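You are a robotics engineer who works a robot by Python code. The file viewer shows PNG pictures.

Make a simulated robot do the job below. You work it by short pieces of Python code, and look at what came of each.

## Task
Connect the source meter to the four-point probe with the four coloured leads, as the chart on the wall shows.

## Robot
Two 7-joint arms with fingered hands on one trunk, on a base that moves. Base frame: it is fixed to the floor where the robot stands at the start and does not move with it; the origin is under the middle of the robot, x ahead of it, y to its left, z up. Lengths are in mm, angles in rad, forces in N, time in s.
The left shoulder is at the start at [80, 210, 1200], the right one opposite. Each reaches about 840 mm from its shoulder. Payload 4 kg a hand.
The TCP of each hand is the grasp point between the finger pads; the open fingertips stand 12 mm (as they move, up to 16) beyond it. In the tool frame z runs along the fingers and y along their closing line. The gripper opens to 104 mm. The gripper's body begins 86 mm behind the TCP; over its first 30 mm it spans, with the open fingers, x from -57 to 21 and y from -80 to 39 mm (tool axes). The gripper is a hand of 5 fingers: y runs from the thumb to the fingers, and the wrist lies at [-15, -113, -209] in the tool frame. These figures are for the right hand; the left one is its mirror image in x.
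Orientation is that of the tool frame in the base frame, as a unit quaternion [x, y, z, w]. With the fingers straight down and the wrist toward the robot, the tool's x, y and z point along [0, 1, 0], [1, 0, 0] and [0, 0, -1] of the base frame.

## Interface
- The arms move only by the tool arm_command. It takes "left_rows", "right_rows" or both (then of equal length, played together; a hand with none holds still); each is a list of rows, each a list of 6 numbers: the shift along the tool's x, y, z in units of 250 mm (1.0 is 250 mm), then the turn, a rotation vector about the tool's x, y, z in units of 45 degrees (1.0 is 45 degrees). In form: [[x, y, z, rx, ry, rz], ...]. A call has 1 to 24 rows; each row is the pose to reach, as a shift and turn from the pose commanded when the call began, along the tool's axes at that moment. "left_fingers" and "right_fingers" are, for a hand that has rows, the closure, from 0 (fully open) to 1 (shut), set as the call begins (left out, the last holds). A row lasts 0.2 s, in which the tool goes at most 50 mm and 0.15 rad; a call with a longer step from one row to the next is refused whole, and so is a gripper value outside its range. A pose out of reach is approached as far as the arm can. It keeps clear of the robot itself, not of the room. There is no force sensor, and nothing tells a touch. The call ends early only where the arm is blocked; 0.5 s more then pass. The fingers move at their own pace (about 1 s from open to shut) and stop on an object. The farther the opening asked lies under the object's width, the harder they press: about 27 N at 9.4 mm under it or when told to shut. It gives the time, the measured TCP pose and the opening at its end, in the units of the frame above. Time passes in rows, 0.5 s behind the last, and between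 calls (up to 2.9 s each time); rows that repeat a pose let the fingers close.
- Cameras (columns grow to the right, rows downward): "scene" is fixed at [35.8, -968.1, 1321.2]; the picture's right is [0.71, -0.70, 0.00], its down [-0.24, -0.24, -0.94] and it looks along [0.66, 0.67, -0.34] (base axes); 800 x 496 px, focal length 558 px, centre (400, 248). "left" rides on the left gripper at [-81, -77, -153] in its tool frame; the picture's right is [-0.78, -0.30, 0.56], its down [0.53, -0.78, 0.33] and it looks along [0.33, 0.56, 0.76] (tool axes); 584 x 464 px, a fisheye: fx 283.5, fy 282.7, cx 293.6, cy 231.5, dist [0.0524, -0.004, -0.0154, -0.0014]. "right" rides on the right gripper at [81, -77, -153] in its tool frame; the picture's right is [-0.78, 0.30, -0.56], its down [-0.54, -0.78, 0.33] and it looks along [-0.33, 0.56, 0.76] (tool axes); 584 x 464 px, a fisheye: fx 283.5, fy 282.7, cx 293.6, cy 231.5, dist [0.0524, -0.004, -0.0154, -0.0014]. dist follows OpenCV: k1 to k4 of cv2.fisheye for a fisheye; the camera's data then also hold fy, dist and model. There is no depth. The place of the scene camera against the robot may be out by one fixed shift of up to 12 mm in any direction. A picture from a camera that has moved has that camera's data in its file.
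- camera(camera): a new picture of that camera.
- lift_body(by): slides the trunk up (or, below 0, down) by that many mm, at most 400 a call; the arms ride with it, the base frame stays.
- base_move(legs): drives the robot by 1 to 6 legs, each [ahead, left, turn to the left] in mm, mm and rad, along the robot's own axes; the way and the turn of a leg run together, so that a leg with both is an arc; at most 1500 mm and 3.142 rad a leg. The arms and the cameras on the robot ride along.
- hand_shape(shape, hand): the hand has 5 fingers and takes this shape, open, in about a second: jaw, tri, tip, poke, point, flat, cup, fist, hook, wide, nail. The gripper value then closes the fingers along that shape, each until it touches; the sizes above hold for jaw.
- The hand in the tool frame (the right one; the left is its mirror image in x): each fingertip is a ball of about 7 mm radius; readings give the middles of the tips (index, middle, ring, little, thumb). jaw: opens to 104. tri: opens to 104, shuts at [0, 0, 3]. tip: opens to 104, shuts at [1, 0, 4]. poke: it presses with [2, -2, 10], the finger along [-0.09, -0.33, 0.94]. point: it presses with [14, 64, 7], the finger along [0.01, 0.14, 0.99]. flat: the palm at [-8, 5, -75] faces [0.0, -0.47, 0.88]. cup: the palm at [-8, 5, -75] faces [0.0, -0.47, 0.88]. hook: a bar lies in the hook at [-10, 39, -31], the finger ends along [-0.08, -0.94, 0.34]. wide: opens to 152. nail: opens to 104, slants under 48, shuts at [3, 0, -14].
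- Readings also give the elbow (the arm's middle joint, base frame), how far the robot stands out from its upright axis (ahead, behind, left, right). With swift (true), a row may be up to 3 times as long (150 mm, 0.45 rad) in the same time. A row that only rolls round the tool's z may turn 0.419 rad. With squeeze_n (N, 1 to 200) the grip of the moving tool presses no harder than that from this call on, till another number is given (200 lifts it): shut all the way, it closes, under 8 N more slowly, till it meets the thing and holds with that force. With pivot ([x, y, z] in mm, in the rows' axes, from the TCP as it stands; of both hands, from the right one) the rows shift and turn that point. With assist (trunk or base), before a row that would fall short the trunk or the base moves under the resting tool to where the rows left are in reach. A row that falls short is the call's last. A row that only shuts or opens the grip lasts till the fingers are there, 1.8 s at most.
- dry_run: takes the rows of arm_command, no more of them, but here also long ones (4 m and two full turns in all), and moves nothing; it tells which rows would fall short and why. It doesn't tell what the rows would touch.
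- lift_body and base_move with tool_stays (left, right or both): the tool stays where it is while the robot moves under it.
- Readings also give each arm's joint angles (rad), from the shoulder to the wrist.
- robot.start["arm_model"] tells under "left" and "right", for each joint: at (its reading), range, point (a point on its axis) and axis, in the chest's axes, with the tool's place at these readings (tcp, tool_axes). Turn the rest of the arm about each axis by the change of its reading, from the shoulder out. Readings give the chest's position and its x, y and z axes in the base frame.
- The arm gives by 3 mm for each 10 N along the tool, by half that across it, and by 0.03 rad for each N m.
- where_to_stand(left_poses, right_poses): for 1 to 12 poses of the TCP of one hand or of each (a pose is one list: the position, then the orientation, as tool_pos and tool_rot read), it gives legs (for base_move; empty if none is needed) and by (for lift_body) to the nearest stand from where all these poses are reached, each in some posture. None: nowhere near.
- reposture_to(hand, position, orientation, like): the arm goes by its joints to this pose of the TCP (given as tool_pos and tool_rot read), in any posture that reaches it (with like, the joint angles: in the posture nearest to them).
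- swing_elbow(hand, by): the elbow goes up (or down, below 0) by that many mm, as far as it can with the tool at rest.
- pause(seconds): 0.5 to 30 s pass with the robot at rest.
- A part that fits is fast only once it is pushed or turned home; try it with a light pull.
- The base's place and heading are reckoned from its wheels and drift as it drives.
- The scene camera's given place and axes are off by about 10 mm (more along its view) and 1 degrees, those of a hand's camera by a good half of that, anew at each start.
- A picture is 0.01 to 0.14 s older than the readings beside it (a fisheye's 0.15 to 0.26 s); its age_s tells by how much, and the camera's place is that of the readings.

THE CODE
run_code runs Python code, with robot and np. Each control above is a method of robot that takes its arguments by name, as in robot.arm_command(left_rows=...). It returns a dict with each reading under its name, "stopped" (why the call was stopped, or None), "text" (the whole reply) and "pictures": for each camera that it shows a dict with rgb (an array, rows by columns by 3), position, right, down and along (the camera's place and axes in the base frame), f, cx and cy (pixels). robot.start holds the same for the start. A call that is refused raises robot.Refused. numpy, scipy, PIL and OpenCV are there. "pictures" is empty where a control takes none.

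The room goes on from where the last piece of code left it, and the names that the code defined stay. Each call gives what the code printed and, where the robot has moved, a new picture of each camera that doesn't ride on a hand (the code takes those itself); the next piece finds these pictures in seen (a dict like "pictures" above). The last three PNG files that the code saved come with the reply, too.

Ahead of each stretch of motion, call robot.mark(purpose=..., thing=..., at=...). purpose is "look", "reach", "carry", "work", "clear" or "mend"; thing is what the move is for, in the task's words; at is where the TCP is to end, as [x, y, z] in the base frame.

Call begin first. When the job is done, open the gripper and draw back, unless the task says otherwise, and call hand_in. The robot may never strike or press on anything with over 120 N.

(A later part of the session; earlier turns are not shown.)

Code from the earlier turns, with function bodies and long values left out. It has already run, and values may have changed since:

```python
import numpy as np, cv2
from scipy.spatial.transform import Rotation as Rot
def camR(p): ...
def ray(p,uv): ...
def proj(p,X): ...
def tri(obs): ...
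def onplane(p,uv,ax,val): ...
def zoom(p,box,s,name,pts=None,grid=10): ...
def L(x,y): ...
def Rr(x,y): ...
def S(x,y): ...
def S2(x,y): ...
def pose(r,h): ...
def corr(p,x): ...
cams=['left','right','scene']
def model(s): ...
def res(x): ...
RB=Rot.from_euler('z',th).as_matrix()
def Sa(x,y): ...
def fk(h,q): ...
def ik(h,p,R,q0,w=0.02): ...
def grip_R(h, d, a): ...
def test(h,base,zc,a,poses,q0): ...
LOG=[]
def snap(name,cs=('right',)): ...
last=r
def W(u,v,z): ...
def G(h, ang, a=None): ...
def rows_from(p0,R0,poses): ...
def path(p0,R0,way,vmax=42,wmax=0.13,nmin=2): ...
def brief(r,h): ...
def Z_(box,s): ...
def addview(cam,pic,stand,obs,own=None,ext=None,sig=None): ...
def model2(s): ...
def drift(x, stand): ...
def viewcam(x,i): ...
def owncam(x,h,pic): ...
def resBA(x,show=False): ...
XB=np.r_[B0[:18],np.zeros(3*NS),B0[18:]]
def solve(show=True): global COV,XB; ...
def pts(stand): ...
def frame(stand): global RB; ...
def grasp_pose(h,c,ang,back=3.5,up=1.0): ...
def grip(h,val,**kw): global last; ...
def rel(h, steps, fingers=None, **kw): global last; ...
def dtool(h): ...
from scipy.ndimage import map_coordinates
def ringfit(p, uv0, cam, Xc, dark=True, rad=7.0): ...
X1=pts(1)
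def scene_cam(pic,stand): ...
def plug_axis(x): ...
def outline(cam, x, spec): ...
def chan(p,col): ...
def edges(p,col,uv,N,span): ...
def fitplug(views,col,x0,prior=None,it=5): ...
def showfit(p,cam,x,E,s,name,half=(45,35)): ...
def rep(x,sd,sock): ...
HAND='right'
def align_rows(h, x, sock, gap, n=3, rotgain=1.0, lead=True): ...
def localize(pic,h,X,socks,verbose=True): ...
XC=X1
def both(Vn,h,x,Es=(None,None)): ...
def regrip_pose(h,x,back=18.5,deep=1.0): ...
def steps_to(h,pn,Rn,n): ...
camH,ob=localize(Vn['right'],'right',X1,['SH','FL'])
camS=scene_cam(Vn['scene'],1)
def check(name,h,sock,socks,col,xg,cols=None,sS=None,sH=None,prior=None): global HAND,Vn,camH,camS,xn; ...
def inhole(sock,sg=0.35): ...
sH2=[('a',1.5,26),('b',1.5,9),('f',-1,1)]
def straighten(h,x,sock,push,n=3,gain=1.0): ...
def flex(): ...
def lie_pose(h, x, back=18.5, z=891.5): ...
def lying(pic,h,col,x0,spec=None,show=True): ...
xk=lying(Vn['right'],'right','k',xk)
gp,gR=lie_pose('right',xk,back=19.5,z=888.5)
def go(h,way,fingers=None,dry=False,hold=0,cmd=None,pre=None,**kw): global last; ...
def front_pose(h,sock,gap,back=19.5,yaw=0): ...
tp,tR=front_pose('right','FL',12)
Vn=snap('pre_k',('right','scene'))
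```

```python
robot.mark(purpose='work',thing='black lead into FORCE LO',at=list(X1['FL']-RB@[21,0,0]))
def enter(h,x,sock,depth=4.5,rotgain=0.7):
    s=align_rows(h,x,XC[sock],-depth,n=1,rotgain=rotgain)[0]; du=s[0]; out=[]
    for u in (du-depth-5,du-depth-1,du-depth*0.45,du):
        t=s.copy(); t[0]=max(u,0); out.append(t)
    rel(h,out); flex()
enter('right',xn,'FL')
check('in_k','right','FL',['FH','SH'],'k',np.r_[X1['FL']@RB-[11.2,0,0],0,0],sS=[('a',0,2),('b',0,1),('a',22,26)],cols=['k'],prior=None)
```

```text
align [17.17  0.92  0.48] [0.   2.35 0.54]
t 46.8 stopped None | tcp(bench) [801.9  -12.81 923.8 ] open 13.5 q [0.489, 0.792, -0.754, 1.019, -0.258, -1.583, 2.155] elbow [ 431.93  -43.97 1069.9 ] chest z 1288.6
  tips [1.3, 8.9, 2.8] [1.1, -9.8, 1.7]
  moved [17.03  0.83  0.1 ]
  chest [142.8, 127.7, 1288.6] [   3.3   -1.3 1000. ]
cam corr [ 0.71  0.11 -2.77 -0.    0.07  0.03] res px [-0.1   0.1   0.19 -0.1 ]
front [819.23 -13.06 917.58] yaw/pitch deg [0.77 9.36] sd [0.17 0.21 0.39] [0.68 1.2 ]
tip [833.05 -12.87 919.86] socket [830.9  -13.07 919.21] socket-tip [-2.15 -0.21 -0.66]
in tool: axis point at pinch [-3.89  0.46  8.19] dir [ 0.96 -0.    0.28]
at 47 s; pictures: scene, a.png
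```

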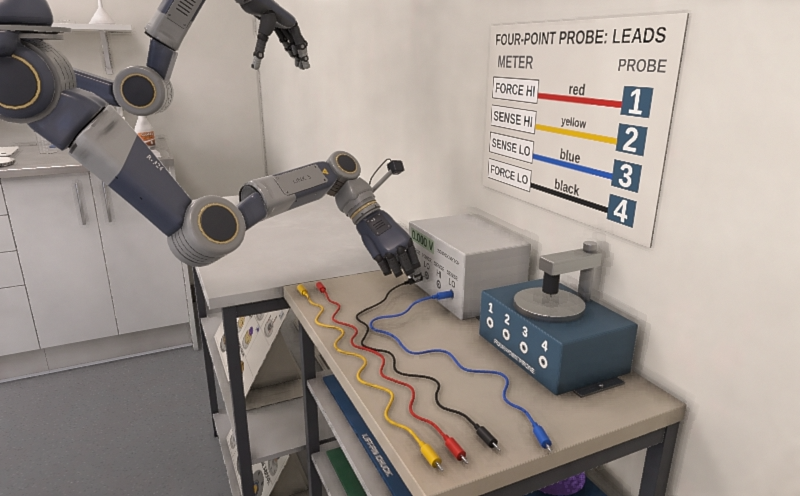

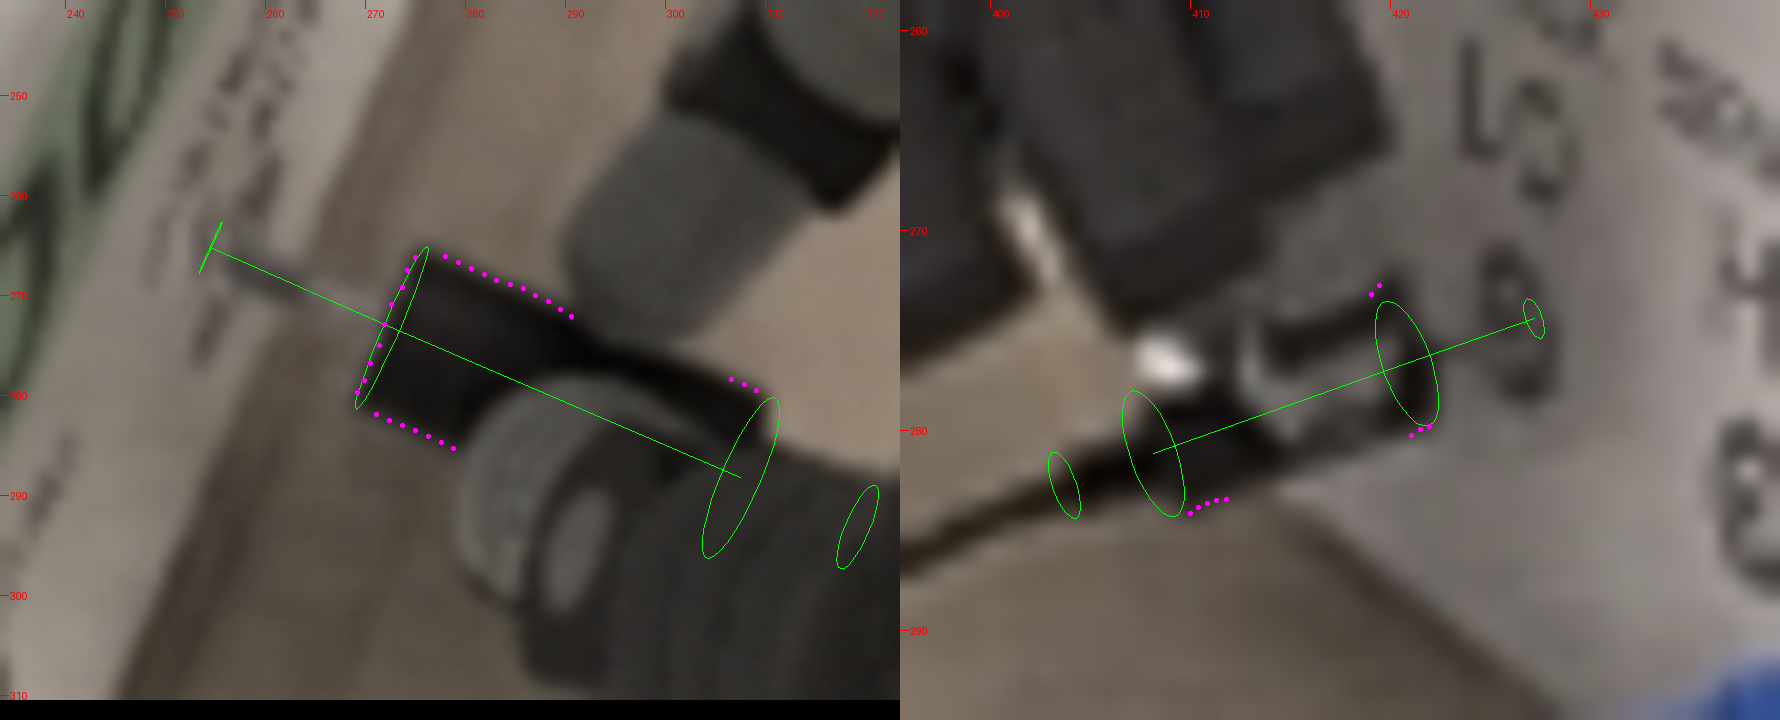

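```python
def regrip_move(h,x,n=3,back=19.5,deep=1.0,openv=0.76):
    pn,Rn=regrip_pose(h,x,back,deep); rel(h,[np.zeros(6)]+steps_to(h,pn,Rn,n),fingers=openv)
xp=xn.copy(); xp[4]=np.radians(10.5); xp[2]-=0.2
regrip_move('right',xp)
check('re_k','right','FL',['FH','SH'],'k',xp,sS=[('a',0,4),('b',0,3)],sH=[('a',1.5,26),('b',1.5,22),('f',-1,1)],cols=['k'],prior=inhole('FL',1.0))
```

```text
t 48.6 stopped None | tcp(bench) [797.36 -14.66 915.5 ] open 25.7 q [0.567, 0.637, -0.812, 1.147, -0.435, -1.443, 2.334] elbow [ 392.84  -55.84 1037.7 ] chest z 1288.7
  tips [0.5, 18.9, 3.9] [0.1, -19.9, 3.0]
  moved [-4.54 -1.85 -8.3 ]
cam corr [-0.5   0.22 -1.8  -0.03  0.    0.07] res px [-0.21  0.04  0.21 -0.02]
front [820.42 -13.33 916.93] yaw/pitch deg [ 2.74 13.2 ] sd [0.23 0.13 0.23] [0.95 1.72]
tip [834.03 -12.68 920.13] socket [830.9  -13.07 919.21] socket-tip [-3.13 -0.4  -0.93]
in tool: axis point at pinch [ 3.15 -0.45  5.76] dir [ 0.9  -0.03  0.43]
at 49 s; pictures: scene, a.png
```

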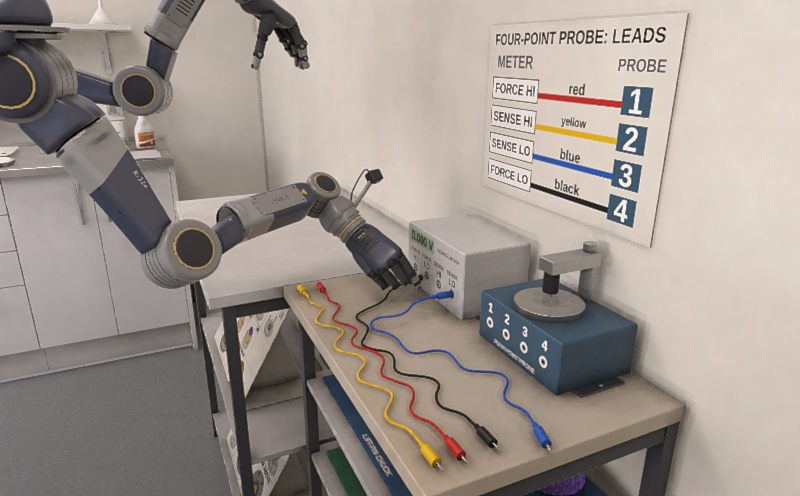

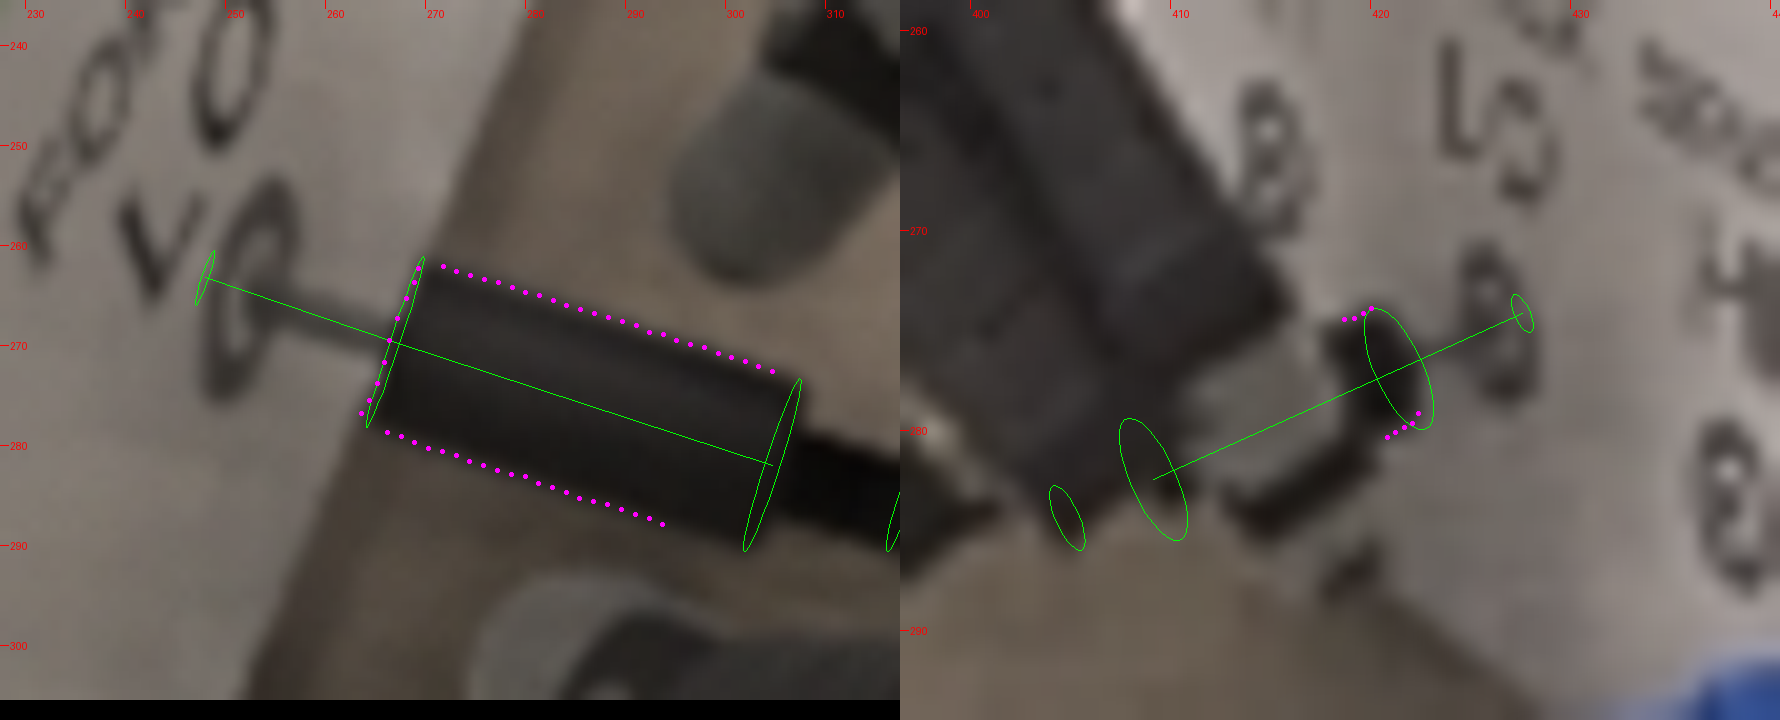

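```python
def toolfromcam(h,cam):
    oc=owncam(XB,h,cam); R=camR(cam)@camR(oc).T; return cam['position']-R@oc['position'],R
def rep(x,sd,sock):
    c,d=plug_axis(x); tip=(c+14*d)@RB; print('front',x[:3],'yaw/pitch deg',np.degrees(x[3:]),'sd',sd[:3],np.degrees(sd[3:])); print('  socket-tip',sock@RB-tip)
    p,R=toolfromcam(HAND,camH); s=1 if HAND=='right' else -1; ct=R.T@(c-p); dt=R.T@d; pc=np.array([0.8*s,-0.9,2.2]); back=(ct-pc)@dt; e=ct-back*dt-pc
    up=np.cross(dt,[0,1,0])*(-s); up/=np.linalg.norm(up)
    print('  in hand: pinch %.1f behind front, plug %.1f deep, %.1f to finger side; dir'%(back,e@up,e[1]),dt,'| tool by camera - reading',(p-pose(last,HAND)[0])@RB)
rep(xn,np.zeros(5),X1['FL'])
rel('right',[(0.8,0,-2.5),(1.2,0,-4)])
grip('right',1.0,squeeze_n=12)
check('re2_k','right','FL',['FH','SH'],'k',xn,sS=[('b',0,4),('f',-1.2,1.2)],sH=sH2,cols=['k'],prior=inhole('FL',1.0))
```

```text
front [820.42 -13.33 916.93] yaw/pitch deg [ 2.74 13.2 ] sd [0. 0. 0.] [0. 0.]
  socket-tip [-3.13 -0.4  -0.93]
  in hand: pinch 20.2 behind front, plug -2.9 deep, 1.7 to finger side; dir [ 0.9  -0.03  0.43] | tool by camera - reading [0.69 1.12 0.82]
t 49.3 stopped None | tcp(bench) [799.69 -14.03 910.2 ] open 25.7 q [0.559, 0.641, -0.812, 1.126, -0.435, -1.431, 2.344] elbow [ 395.59  -50.49 1039.5 ] chest z 1288.7
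  tips [0.5, 18.9, 3.9] [0.1, -19.9, 3.0]
  moved [ 2.33  0.63 -5.3 ]
t 50.6 stopped None | tcp(bench) [799.63 -14.48 910.2 ] open 6.8 q [0.559, 0.641, -0.812, 1.126, -0.435, -1.431, 2.344] elbow [ 395.59  -50.49 1039.5 ] chest z 1288.7
  tips [2.1, 5.3, 4.0] [-0.2, -11.0, 1.8]
cam corr [-0.35  0.08 -2.75  0.01 -0.03 -0.01] res px [-0.03  0.11  0.   -0.13]
front [818.8  -12.43 919.29] yaw/pitch deg [-3.71  0.76] sd [0.2  0.15 0.26] [0.86 1.53]
  socket-tip [-1.87  0.26 -0.27]
  in hand: pinch 17.7 behind front, plug 8.6 deep, -1.3 to finger side; dir [0.79 0.08 0.61] | tool by camera - reading [-0.42  0.99  1.52]
at 51 s; pictures: scene, a.png
```

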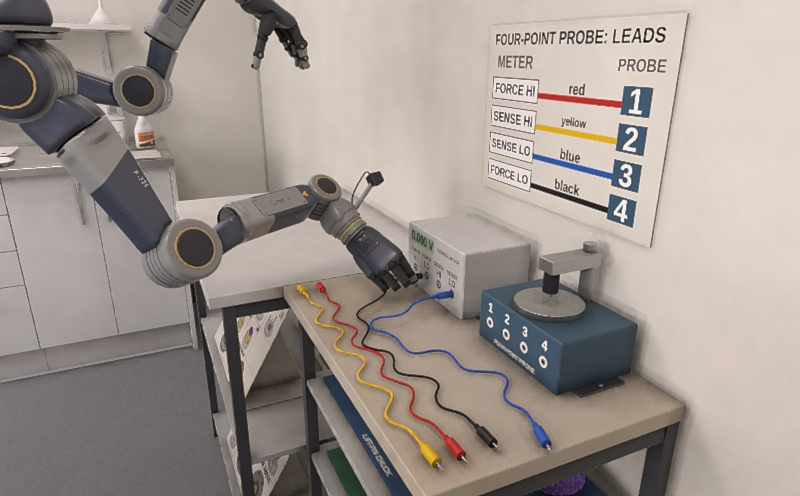

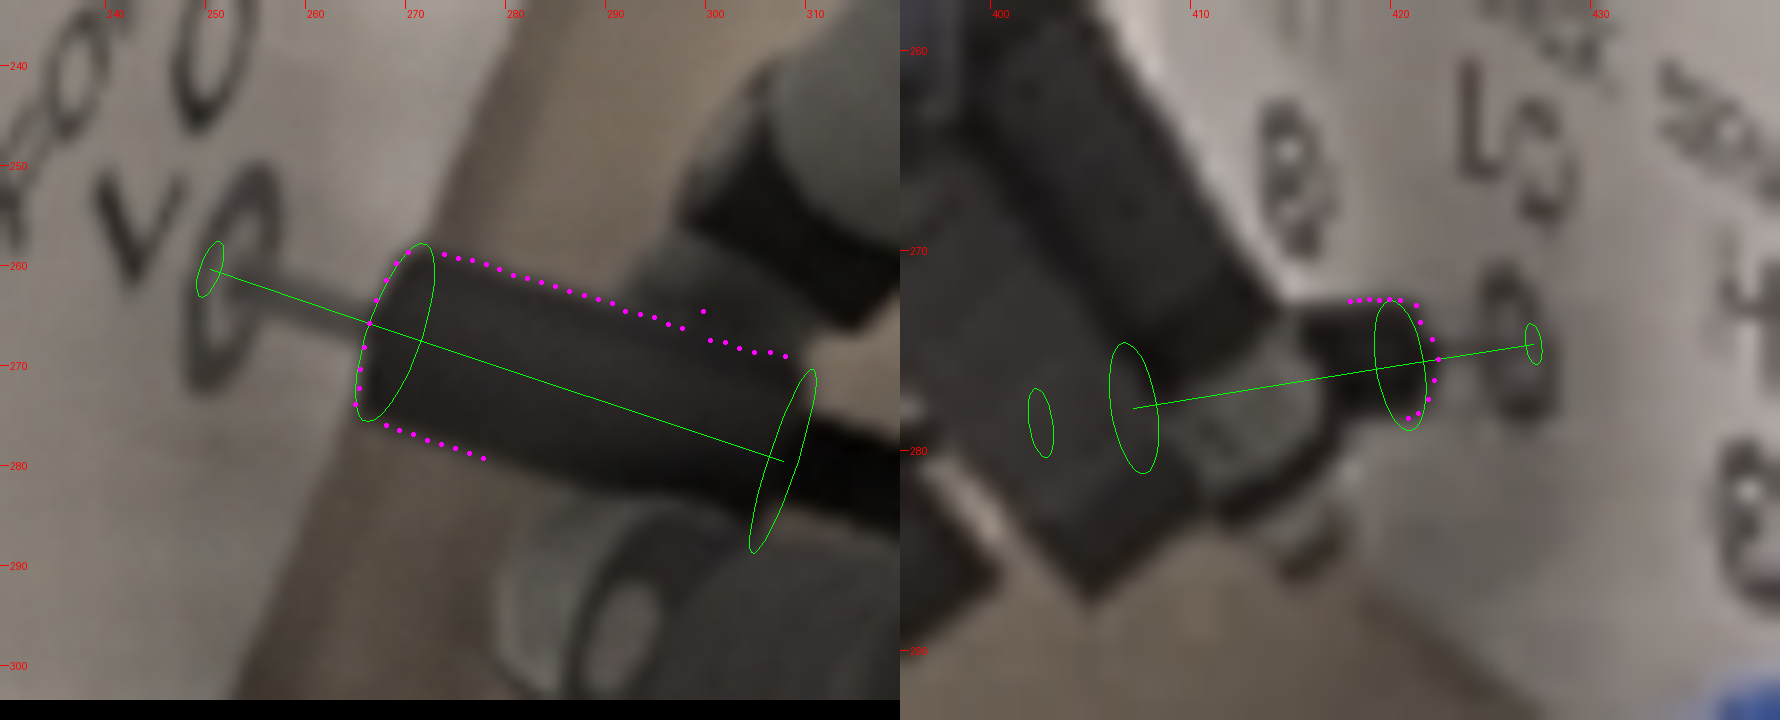

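```python
rel('right',[(2,0,0),(6,0,0.3),(10,0,0.7),(14,0,1.0)],squeeze_n=200); flex()
Vn=snap('push_k',('right','scene'))
zoom(Vn['right'],(235,235,335,305),10,'b.png'); zoom(Vn['scene'],(390,255,445,300),20,'c.png')
```

```text
t 52.0 stopped None | tcp(bench) [809.49 -15.28 908.1 ] open 1.7 q [0.536, 0.675, -0.796, 1.065, -0.417, -1.41, 2.347] elbow [ 404.72  -50.17 1044.3 ] chest z 1290.6
  tips [2.1, 1.5, 2.1] [-3.7, -4.8, 1.4]
  moved [ 9.86 -0.8  -2.1 ]
  chest [142.9, 127.5, 1290.6] [   2.3   -1.2 1000. ]
at 52 s; pictures: scene, b.png, c.png
```

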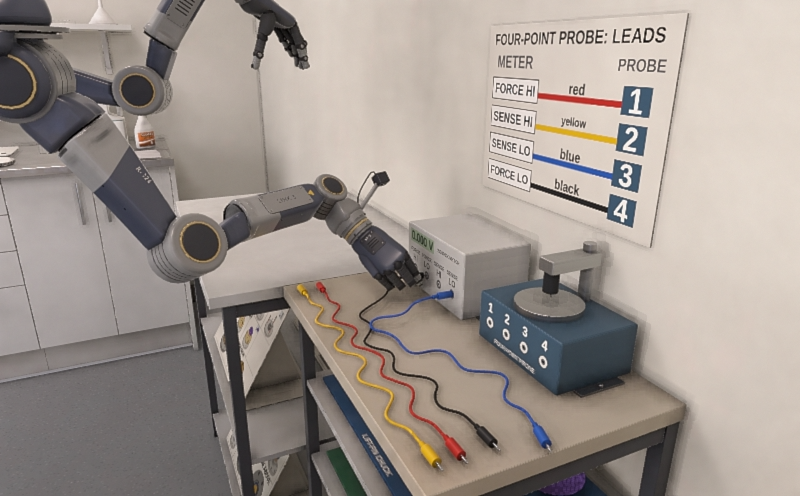

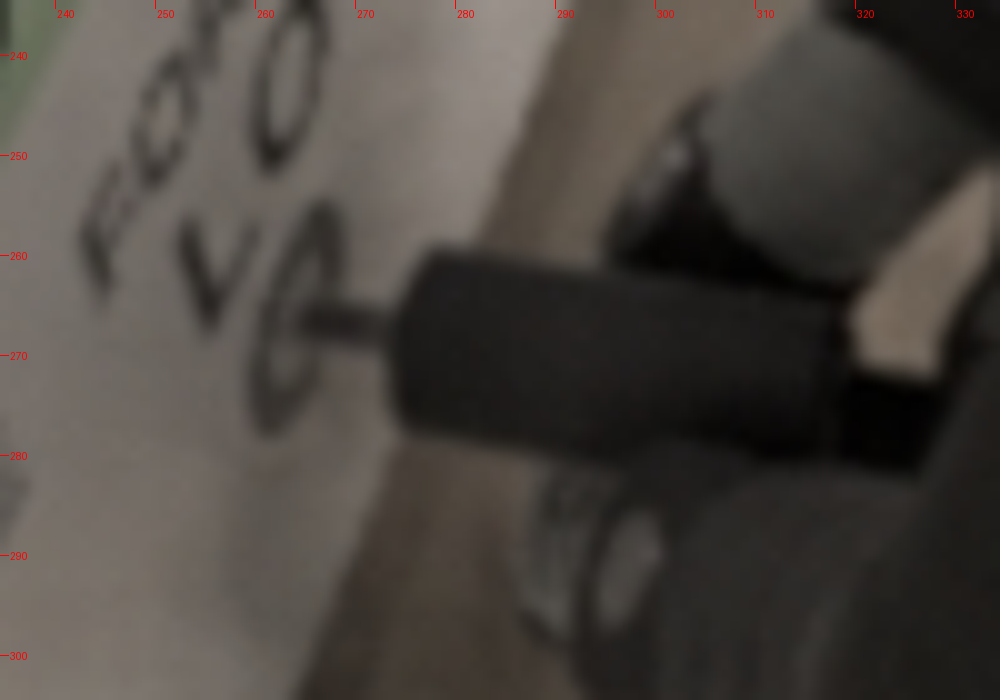

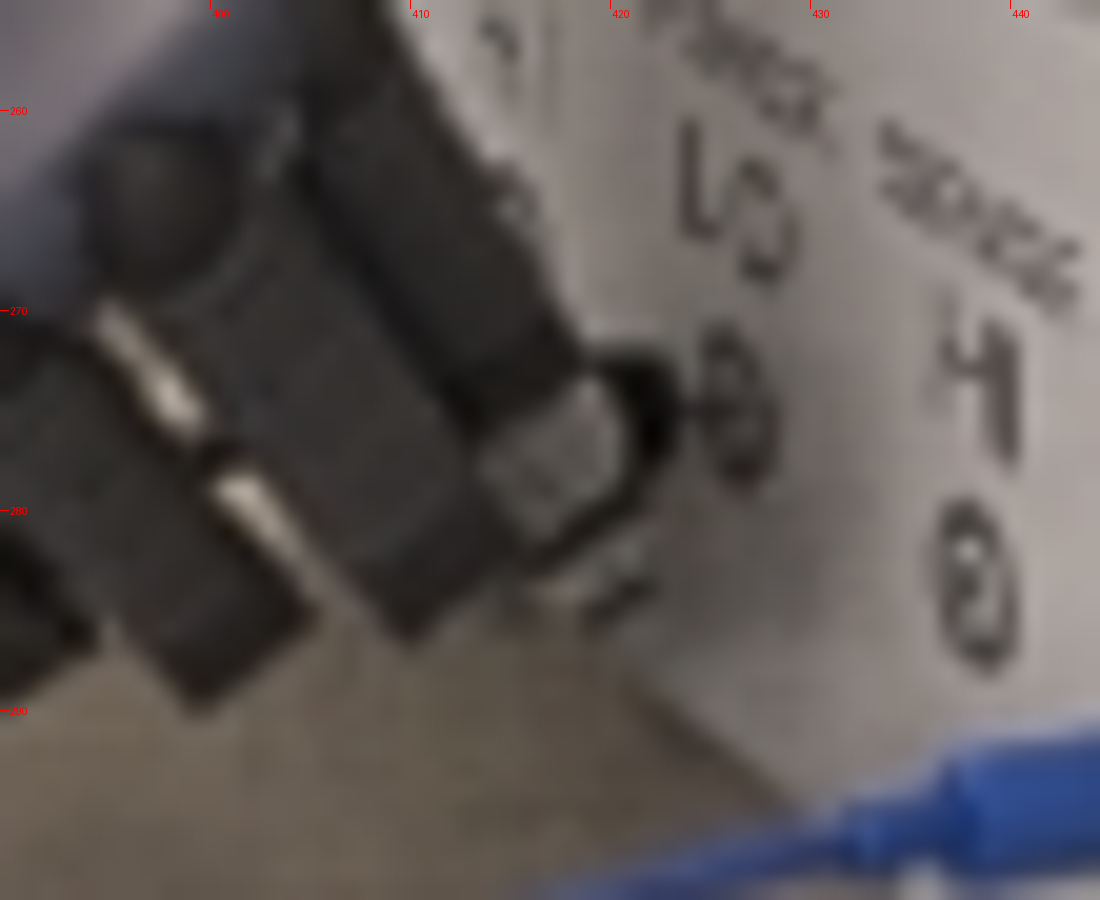

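```python
robot.mark(purpose='mend',thing='black lead into FORCE LO',at=list(X1['FL']-RB@[28,0,0]))
cmdp=W(813.6,-14.5,911.2); R=pose(last,'right')[1]
xl=np.r_[X1['FL']@RB-[8.3,0,0],0,0.03]
pn,Rn=regrip_pose('right',xl,19.5,1.0); pn=pn-RB@[0,1.0,1.2]   # the readings here run about 1 mm right and low of what the camera shows
dp=(pn-cmdp)@RB; w=Rot.from_matrix(Rn@R.T).as_rotvec()@RB; print(dp,np.degrees(w))
rel('right',[np.r_[-4,0,0,0,0,0],np.r_[dp*[.8,.5,.5],w*.5],np.r_[dp,w]],fingers=0.76); flex()
check('re3_k','right','FL',['FH','SH'],'k',xl,sS=[('a',0,3),('b',0,3),('a',22,26)],sH=[('a',1.5,26),('b',1.5,22),('f',-1,1)],cols=['k'],prior=inhole('FL',0.5))
```

```text
[-12.25  -0.47   6.73] [-0.02  8.18 -0.35]
t 53.1 stopped None | tcp(bench) [800.63 -13.7  918.7 ] open 27.1 q [0.518, 0.738, -0.78, 1.065, -0.312, -1.534, 2.229] elbow [ 418.33  -48.99 1056.6 ] chest z 1288.9
  tips [-0.5, 20.2, 4.4] [0.0, -20.9, 2.5]
  moved [-8.86  1.59 10.6 ]
  chest [142.6, 127.3, 1288.9] [   3.3   -1.5 1000. ]
cam corr [ 0.39 -0.35 -3.13  0.05  0.03 -0.  ] res px [-0.03  0.12  0.06 -0.19]
front [824.13 -13.3  918.76] yaw/pitch deg [1.18 3.51] sd [0.14 0.1  0.15] [0.52 0.88]
  socket-tip [-7.2  -0.06 -0.41]
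  in hand: pinch 20.6 behind front, plug -2.0 deep, 1.0 to finger side; dir [ 0.89 -0.02  0.45] | tool by camera - reading [0.95 0.09 2.31]
at 53 s; pictures: scene, a.png
```

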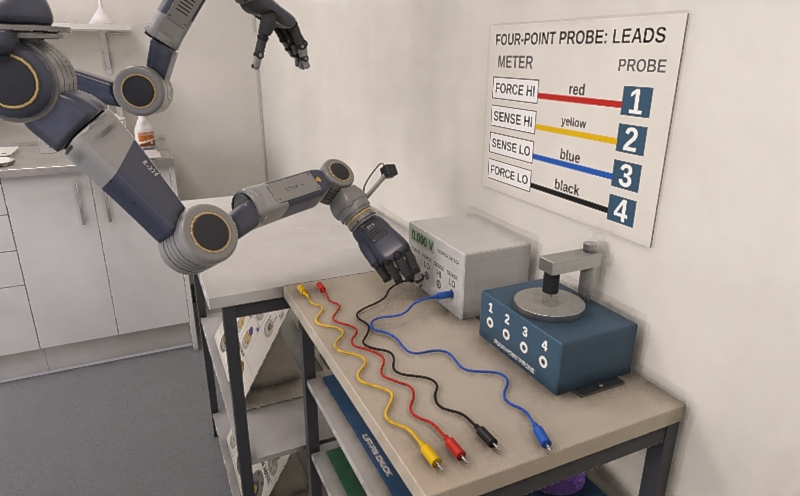

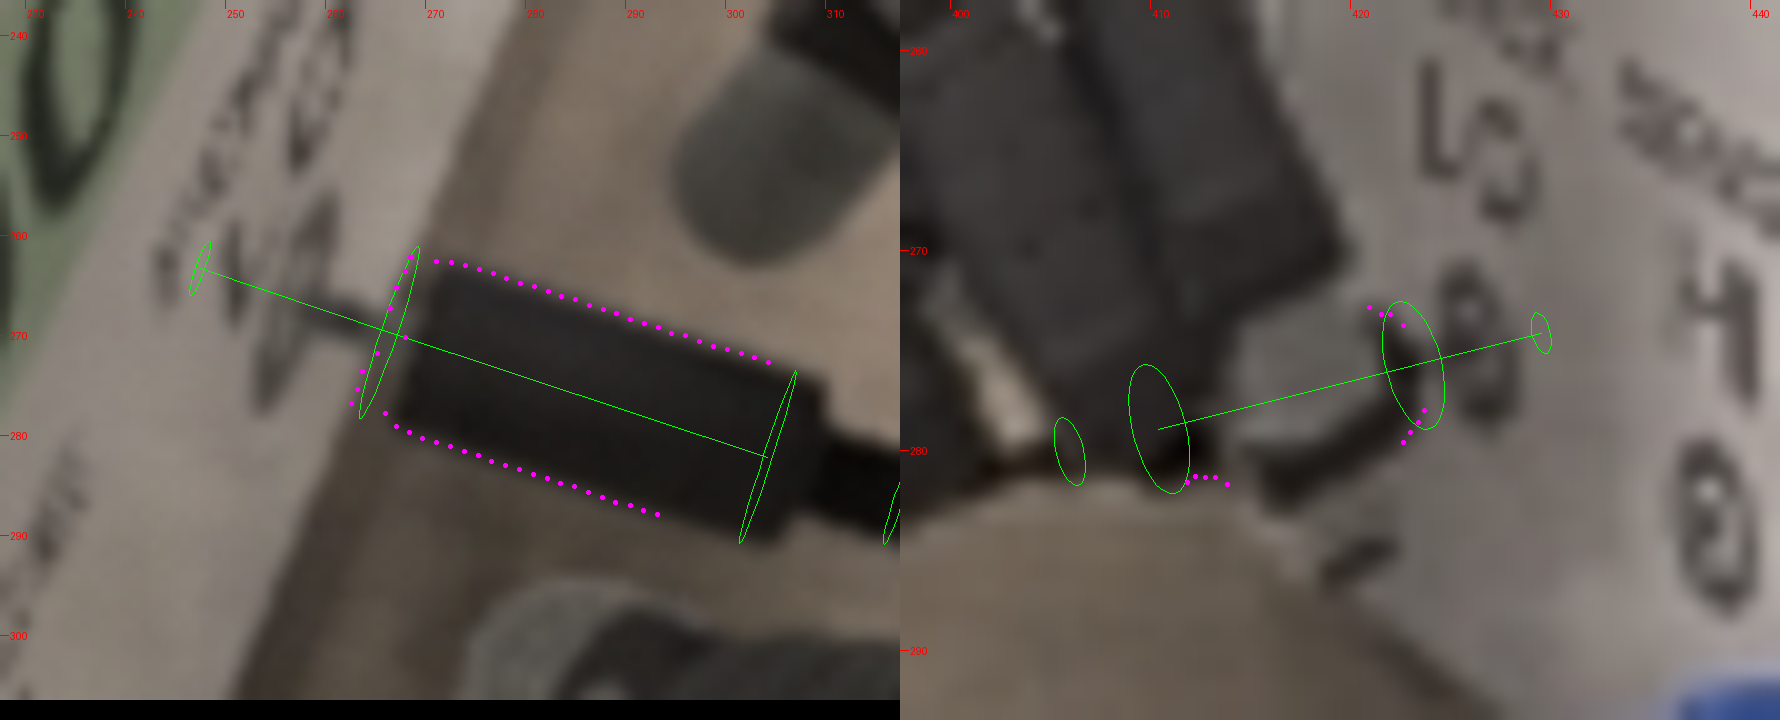

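```python
check(None,'right','FL',['FH','SH'],'k',xn-[2.3,0,0,0,0],sS=[('a',24,27)],sH=[('a',1.5,26),('b',1.5,22),('f',-1,1),('r',-1.2,-0.7),('r',0.7,1.2)],cols=['k'],prior=inhole('FL',0.5))
def getpic(name,c): return [l[2] for l in LOG if l[0]==name and l[1]==c][-1]
pa=getpic('open2_b','right'); ca,_=localize(pa,'right',X1,['SH','FL'])
for nm,camA,camB in (('raw',corr(pa,XB[6:12]),corr(Vn['right'],XB[6:12])),('localized',ca,camH)):
    p1,R1=toolfromcam('right',camA); p2,R2=toolfromcam('right',camB)
    for uv,y in (((451.5,302.1),25.0),((450.75,296.06),33.0)):
        o,d=ray(camS,uv); ot=R1.T@(o-p1); dt=R1.T@d; pt=ot+dt*(y-ot[1])/dt[1]; print(nm,pt,proj(camS,p2+R2@(pt+[0,0.7,0.2])))
zoom(Vn['scene'],(405,265,435,295),30,'b.png',grid=2); zoom(getpic('open2_b','scene'),(436,281,466,311),30,'c.png',grid=2)
```

```text
cam corr [ 0.39 -0.35 -3.13  0.05  0.03 -0.  ] res px [-0.03  0.12  0.06 -0.19]
front [821.73 -13.27 918.74] yaw/pitch deg [1.07 2.9 ] sd [0.06 0.09 0.14] [0.37 0.6 ]
  socket-tip [-4.81 -0.07 -0.25]
  in hand: pinch 18.3 behind front, plug -1.7 deep, 0.9 to finger side; dir [ 0.89 -0.01  0.46] | tool by camera - reading [0.95 0.09 2.31]
cam corr [ 0.24  0.77  1.1  -0.02  0.04  0.02] res px [ 0.06  0.46 -0.03 -0.32]
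raw [-1.59 25.    7.43] [420.58 286.39]
raw [ -0.4   33.   -10.22] [418.89 280.78]
localized [-0.5  25.    6.47] [420.24 284.07]
localized [  0.69  33.   -11.18] [418.54 278.42]
at 53 s; pictures: a.png, b.png, c.png
```

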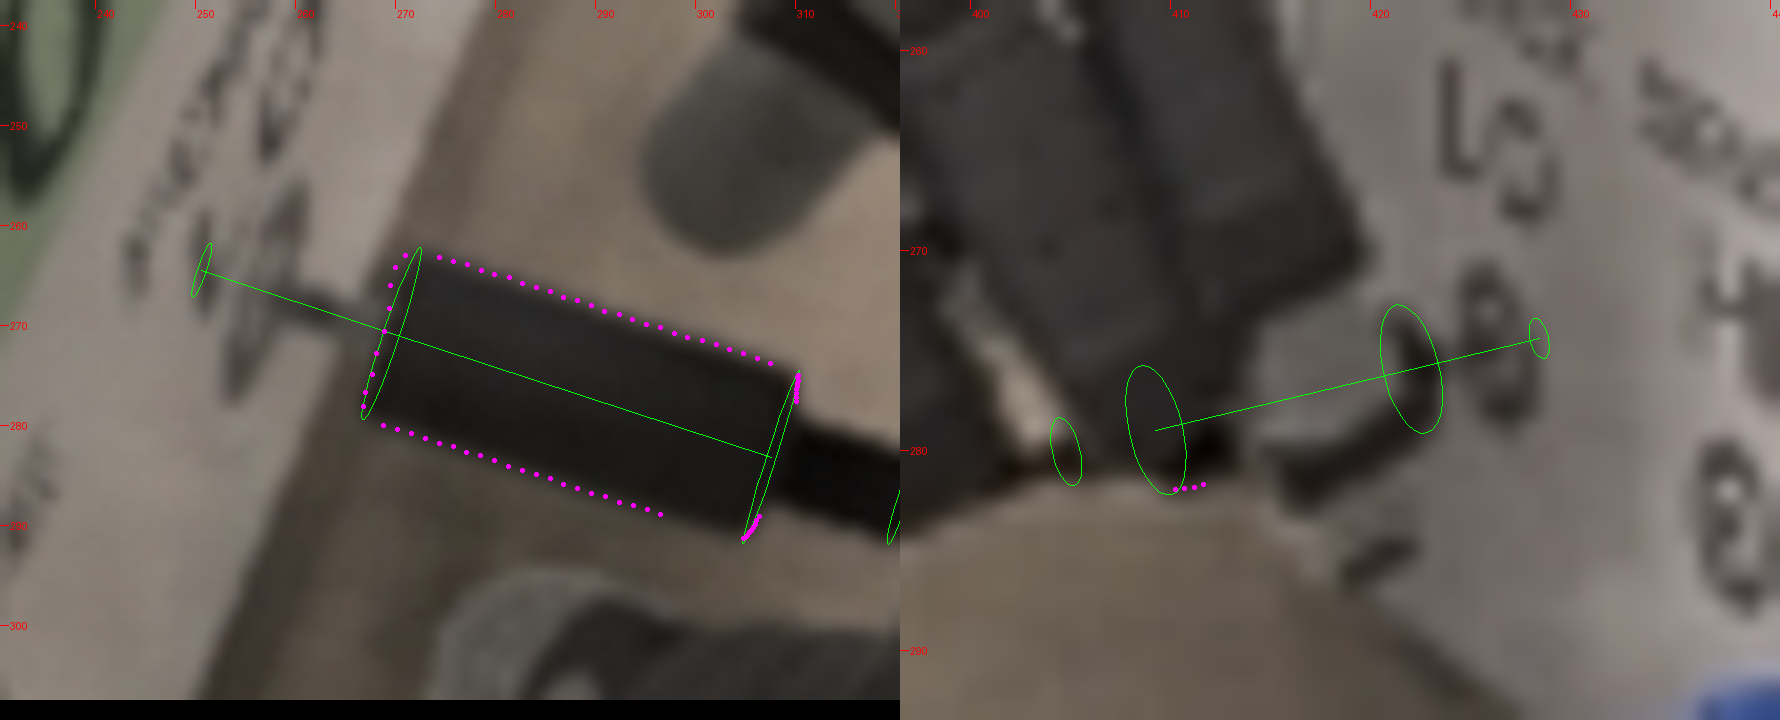

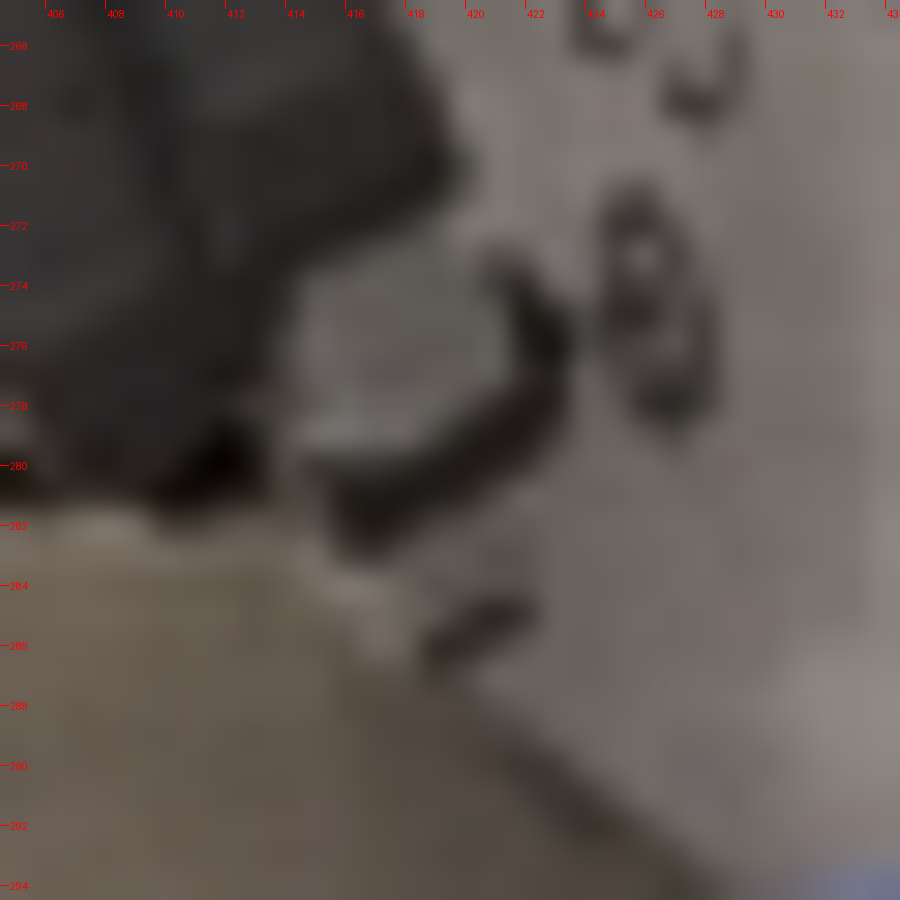

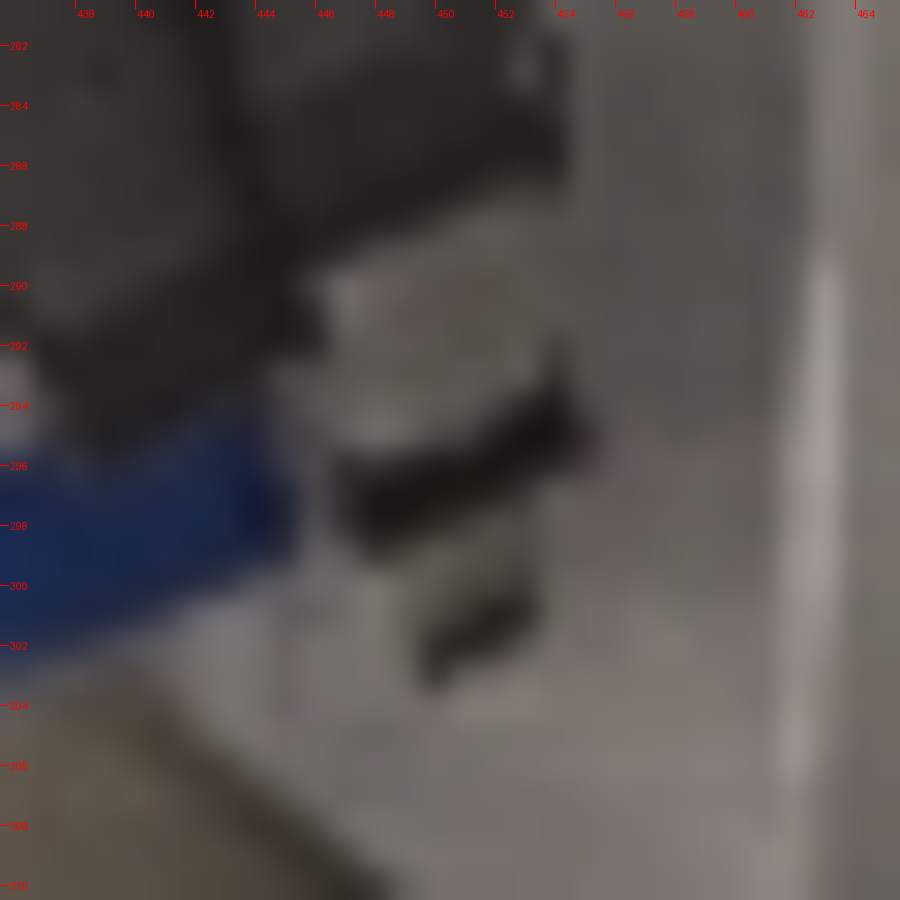

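```python
rel('right',[(-1,-0.5,-1.1)])
grip('right',1.0,squeeze_n=14)
sS3=[('a',0,2),('b',0,2),('a',23,27)]
check('re4_k','right','FL',['FH','SH'],'k',xn,sS=[('b',0,2),('a',23,27)],sH=[('a',1.5,12),('a',24,26),('b',1.5,7.5),('f',-1,1)],cols=['k'],prior=inhole('FL',0.5))
```

```text
t 53.8 stopped None | tcp(bench) [799.65 -15.11 917.1 ] open 26.2 q [0.522, 0.733, -0.78, 1.066, -0.314, -1.531, 2.229] elbow [ 418.22  -46.05 1055.  ] chest z 1288.8
  tips [-0.5, 20.2, 4.4] [-0.4, -20.0, 3.1]
  moved [-0.98 -1.42 -1.6 ]
t 55.5 stopped None | tcp(bench) [798.6  -16.02 916.6 ] open 8.5 q [0.524, 0.733, -0.78, 1.068, -0.314, -1.534, 2.227] elbow [ 419.07  -52.23 1056.7 ] chest z 1290.3
  tips [4.5, 9.6, 4.2] [-0.4, -12.7, 2.7]
cam corr [-0.29  0.88 -1.1  -0.05 -0.    0.03] res px [-0.1   0.06  0.09 -0.02]
front [822.01 -13.79 919.21] yaw/pitch deg [ 3.18 -0.05] sd [0.15 0.12 0.14] [0.53 0.63]
  socket-tip [-5.09 -0.06  0.  ]
  in hand: pinch 20.6 behind front, plug 2.0 deep, 0.1 to finger side; dir [ 0.86 -0.05  0.51] | tool by camera - reading [1.06 0.26 2.15]
at 56 s; pictures: scene, a.png
```

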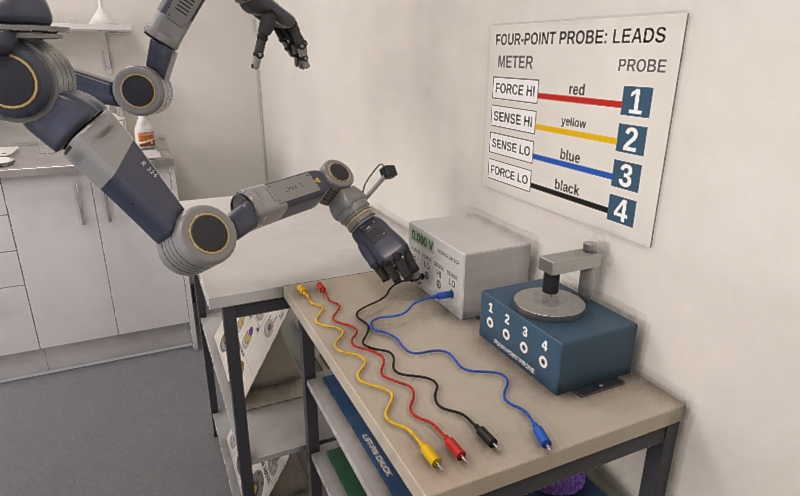

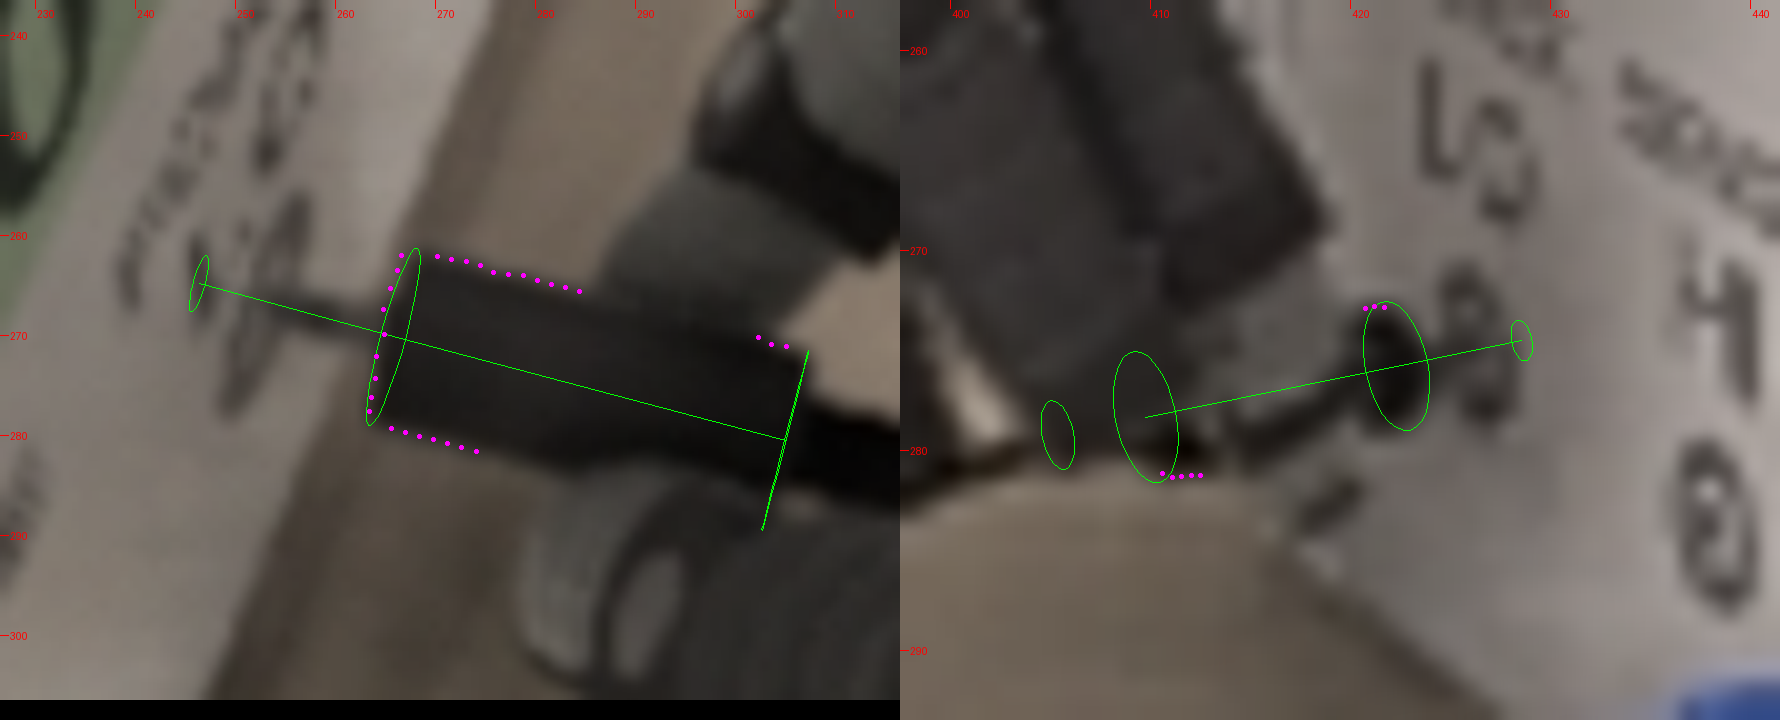

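```python
robot.mark(purpose='work',thing='black lead into FORCE LO',at=list(X1['FL']-RB@[17,0,0]))
D=np.radians
rel('right',[(2,1.6,0.2,0,0,D(-2.5)),(6,2.2,0.6,0,D(.5),D(-3.5)),(10,2.8,1.0,0,D(1),D(-4.5)),(14,3.2,1.3,0,D(1.5),D(-5))],squeeze_n=22); flex()
Vn=snap('push2_k',('right','scene'))
zoom(Vn['right'],(235,235,335,305),10,'b.png'); zoom(Vn['scene'],(390,255,445,300),20,'c.png')
def depth_guess(h,col,sock,x):
    # slide the model along the socket's axis to the strongest front edge
    cam=corr(Vn[h],XB[6*cams.index(h):6*cams.index(h)+6]); C=chan(Vn[h],col); best=None
    for g in np.arange(-1,14,.25):
        y=np.r_[XC[sock]@RB-[g,0,0],0,0]; s=0
        for a,b in ((-1.0,-0.5),(0.5,1.0)):
            uv,N=outline(cam,y,[('f',a,b)]); pi=uv-2.5*N; po=uv+2.5*N
            s+=(map_coordinates(C,pi.T[::-1],order=1)-map_coordinates(C,po.T[::-1],order=1)).mean()
        if best is None or s>best[0]: best=(s,g)
    return np.r_[XC[sock]@RB-[best[1],0,0],0,0]
sH3=[('a',1.5,12),('a',24,26),('b',1.5,7.5),('f',-1,-.45),('f',.45,1)]
check(None,'right','FL',['FH','SH'],'k',depth_guess('right','k','FL',xn),sS=[('a',23,27)],sH=sH3,cols=['k'],prior=inhole('FL',0.4))
```

```text
t 56.9 stopped None | tcp(bench) [810.12 -12.61 917.7 ] open 6.2 q [0.426, 0.829, -0.73, 0.897, -0.278, -1.571, 2.29] elbow [ 444.09  -32.57 1074.2 ] chest z 1289.7
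  tips [1.8, 9.2, 3.4] [-1.5, -11.4, 2.4]
  moved [11.53  3.41  1.1 ]
  chest [140.8, 128.5, 1289.7] [   1.7   -0.9 1000. ]
cam corr [ 1.03 -0.2  -3.56  0.04  0.04 -0.01] res px [-0.    0.13  0.05 -0.19]
front [827.61 -13.73 919.38] yaw/pitch deg [-0.09 -2.  ] sd [0.09 0.11 0.14] [0.55 0.83]
  socket-tip [-10.7    0.68   0.31]
  in hand: pinch 17.5 behind front, plug -0.5 deep, 1.4 to finger side; dir [ 0.86 -0.09  0.5 ] | tool by camera - reading [-1.75 -0.41  4.38]
at 57 s; pictures: scene, b.png, c.png, a.png
```

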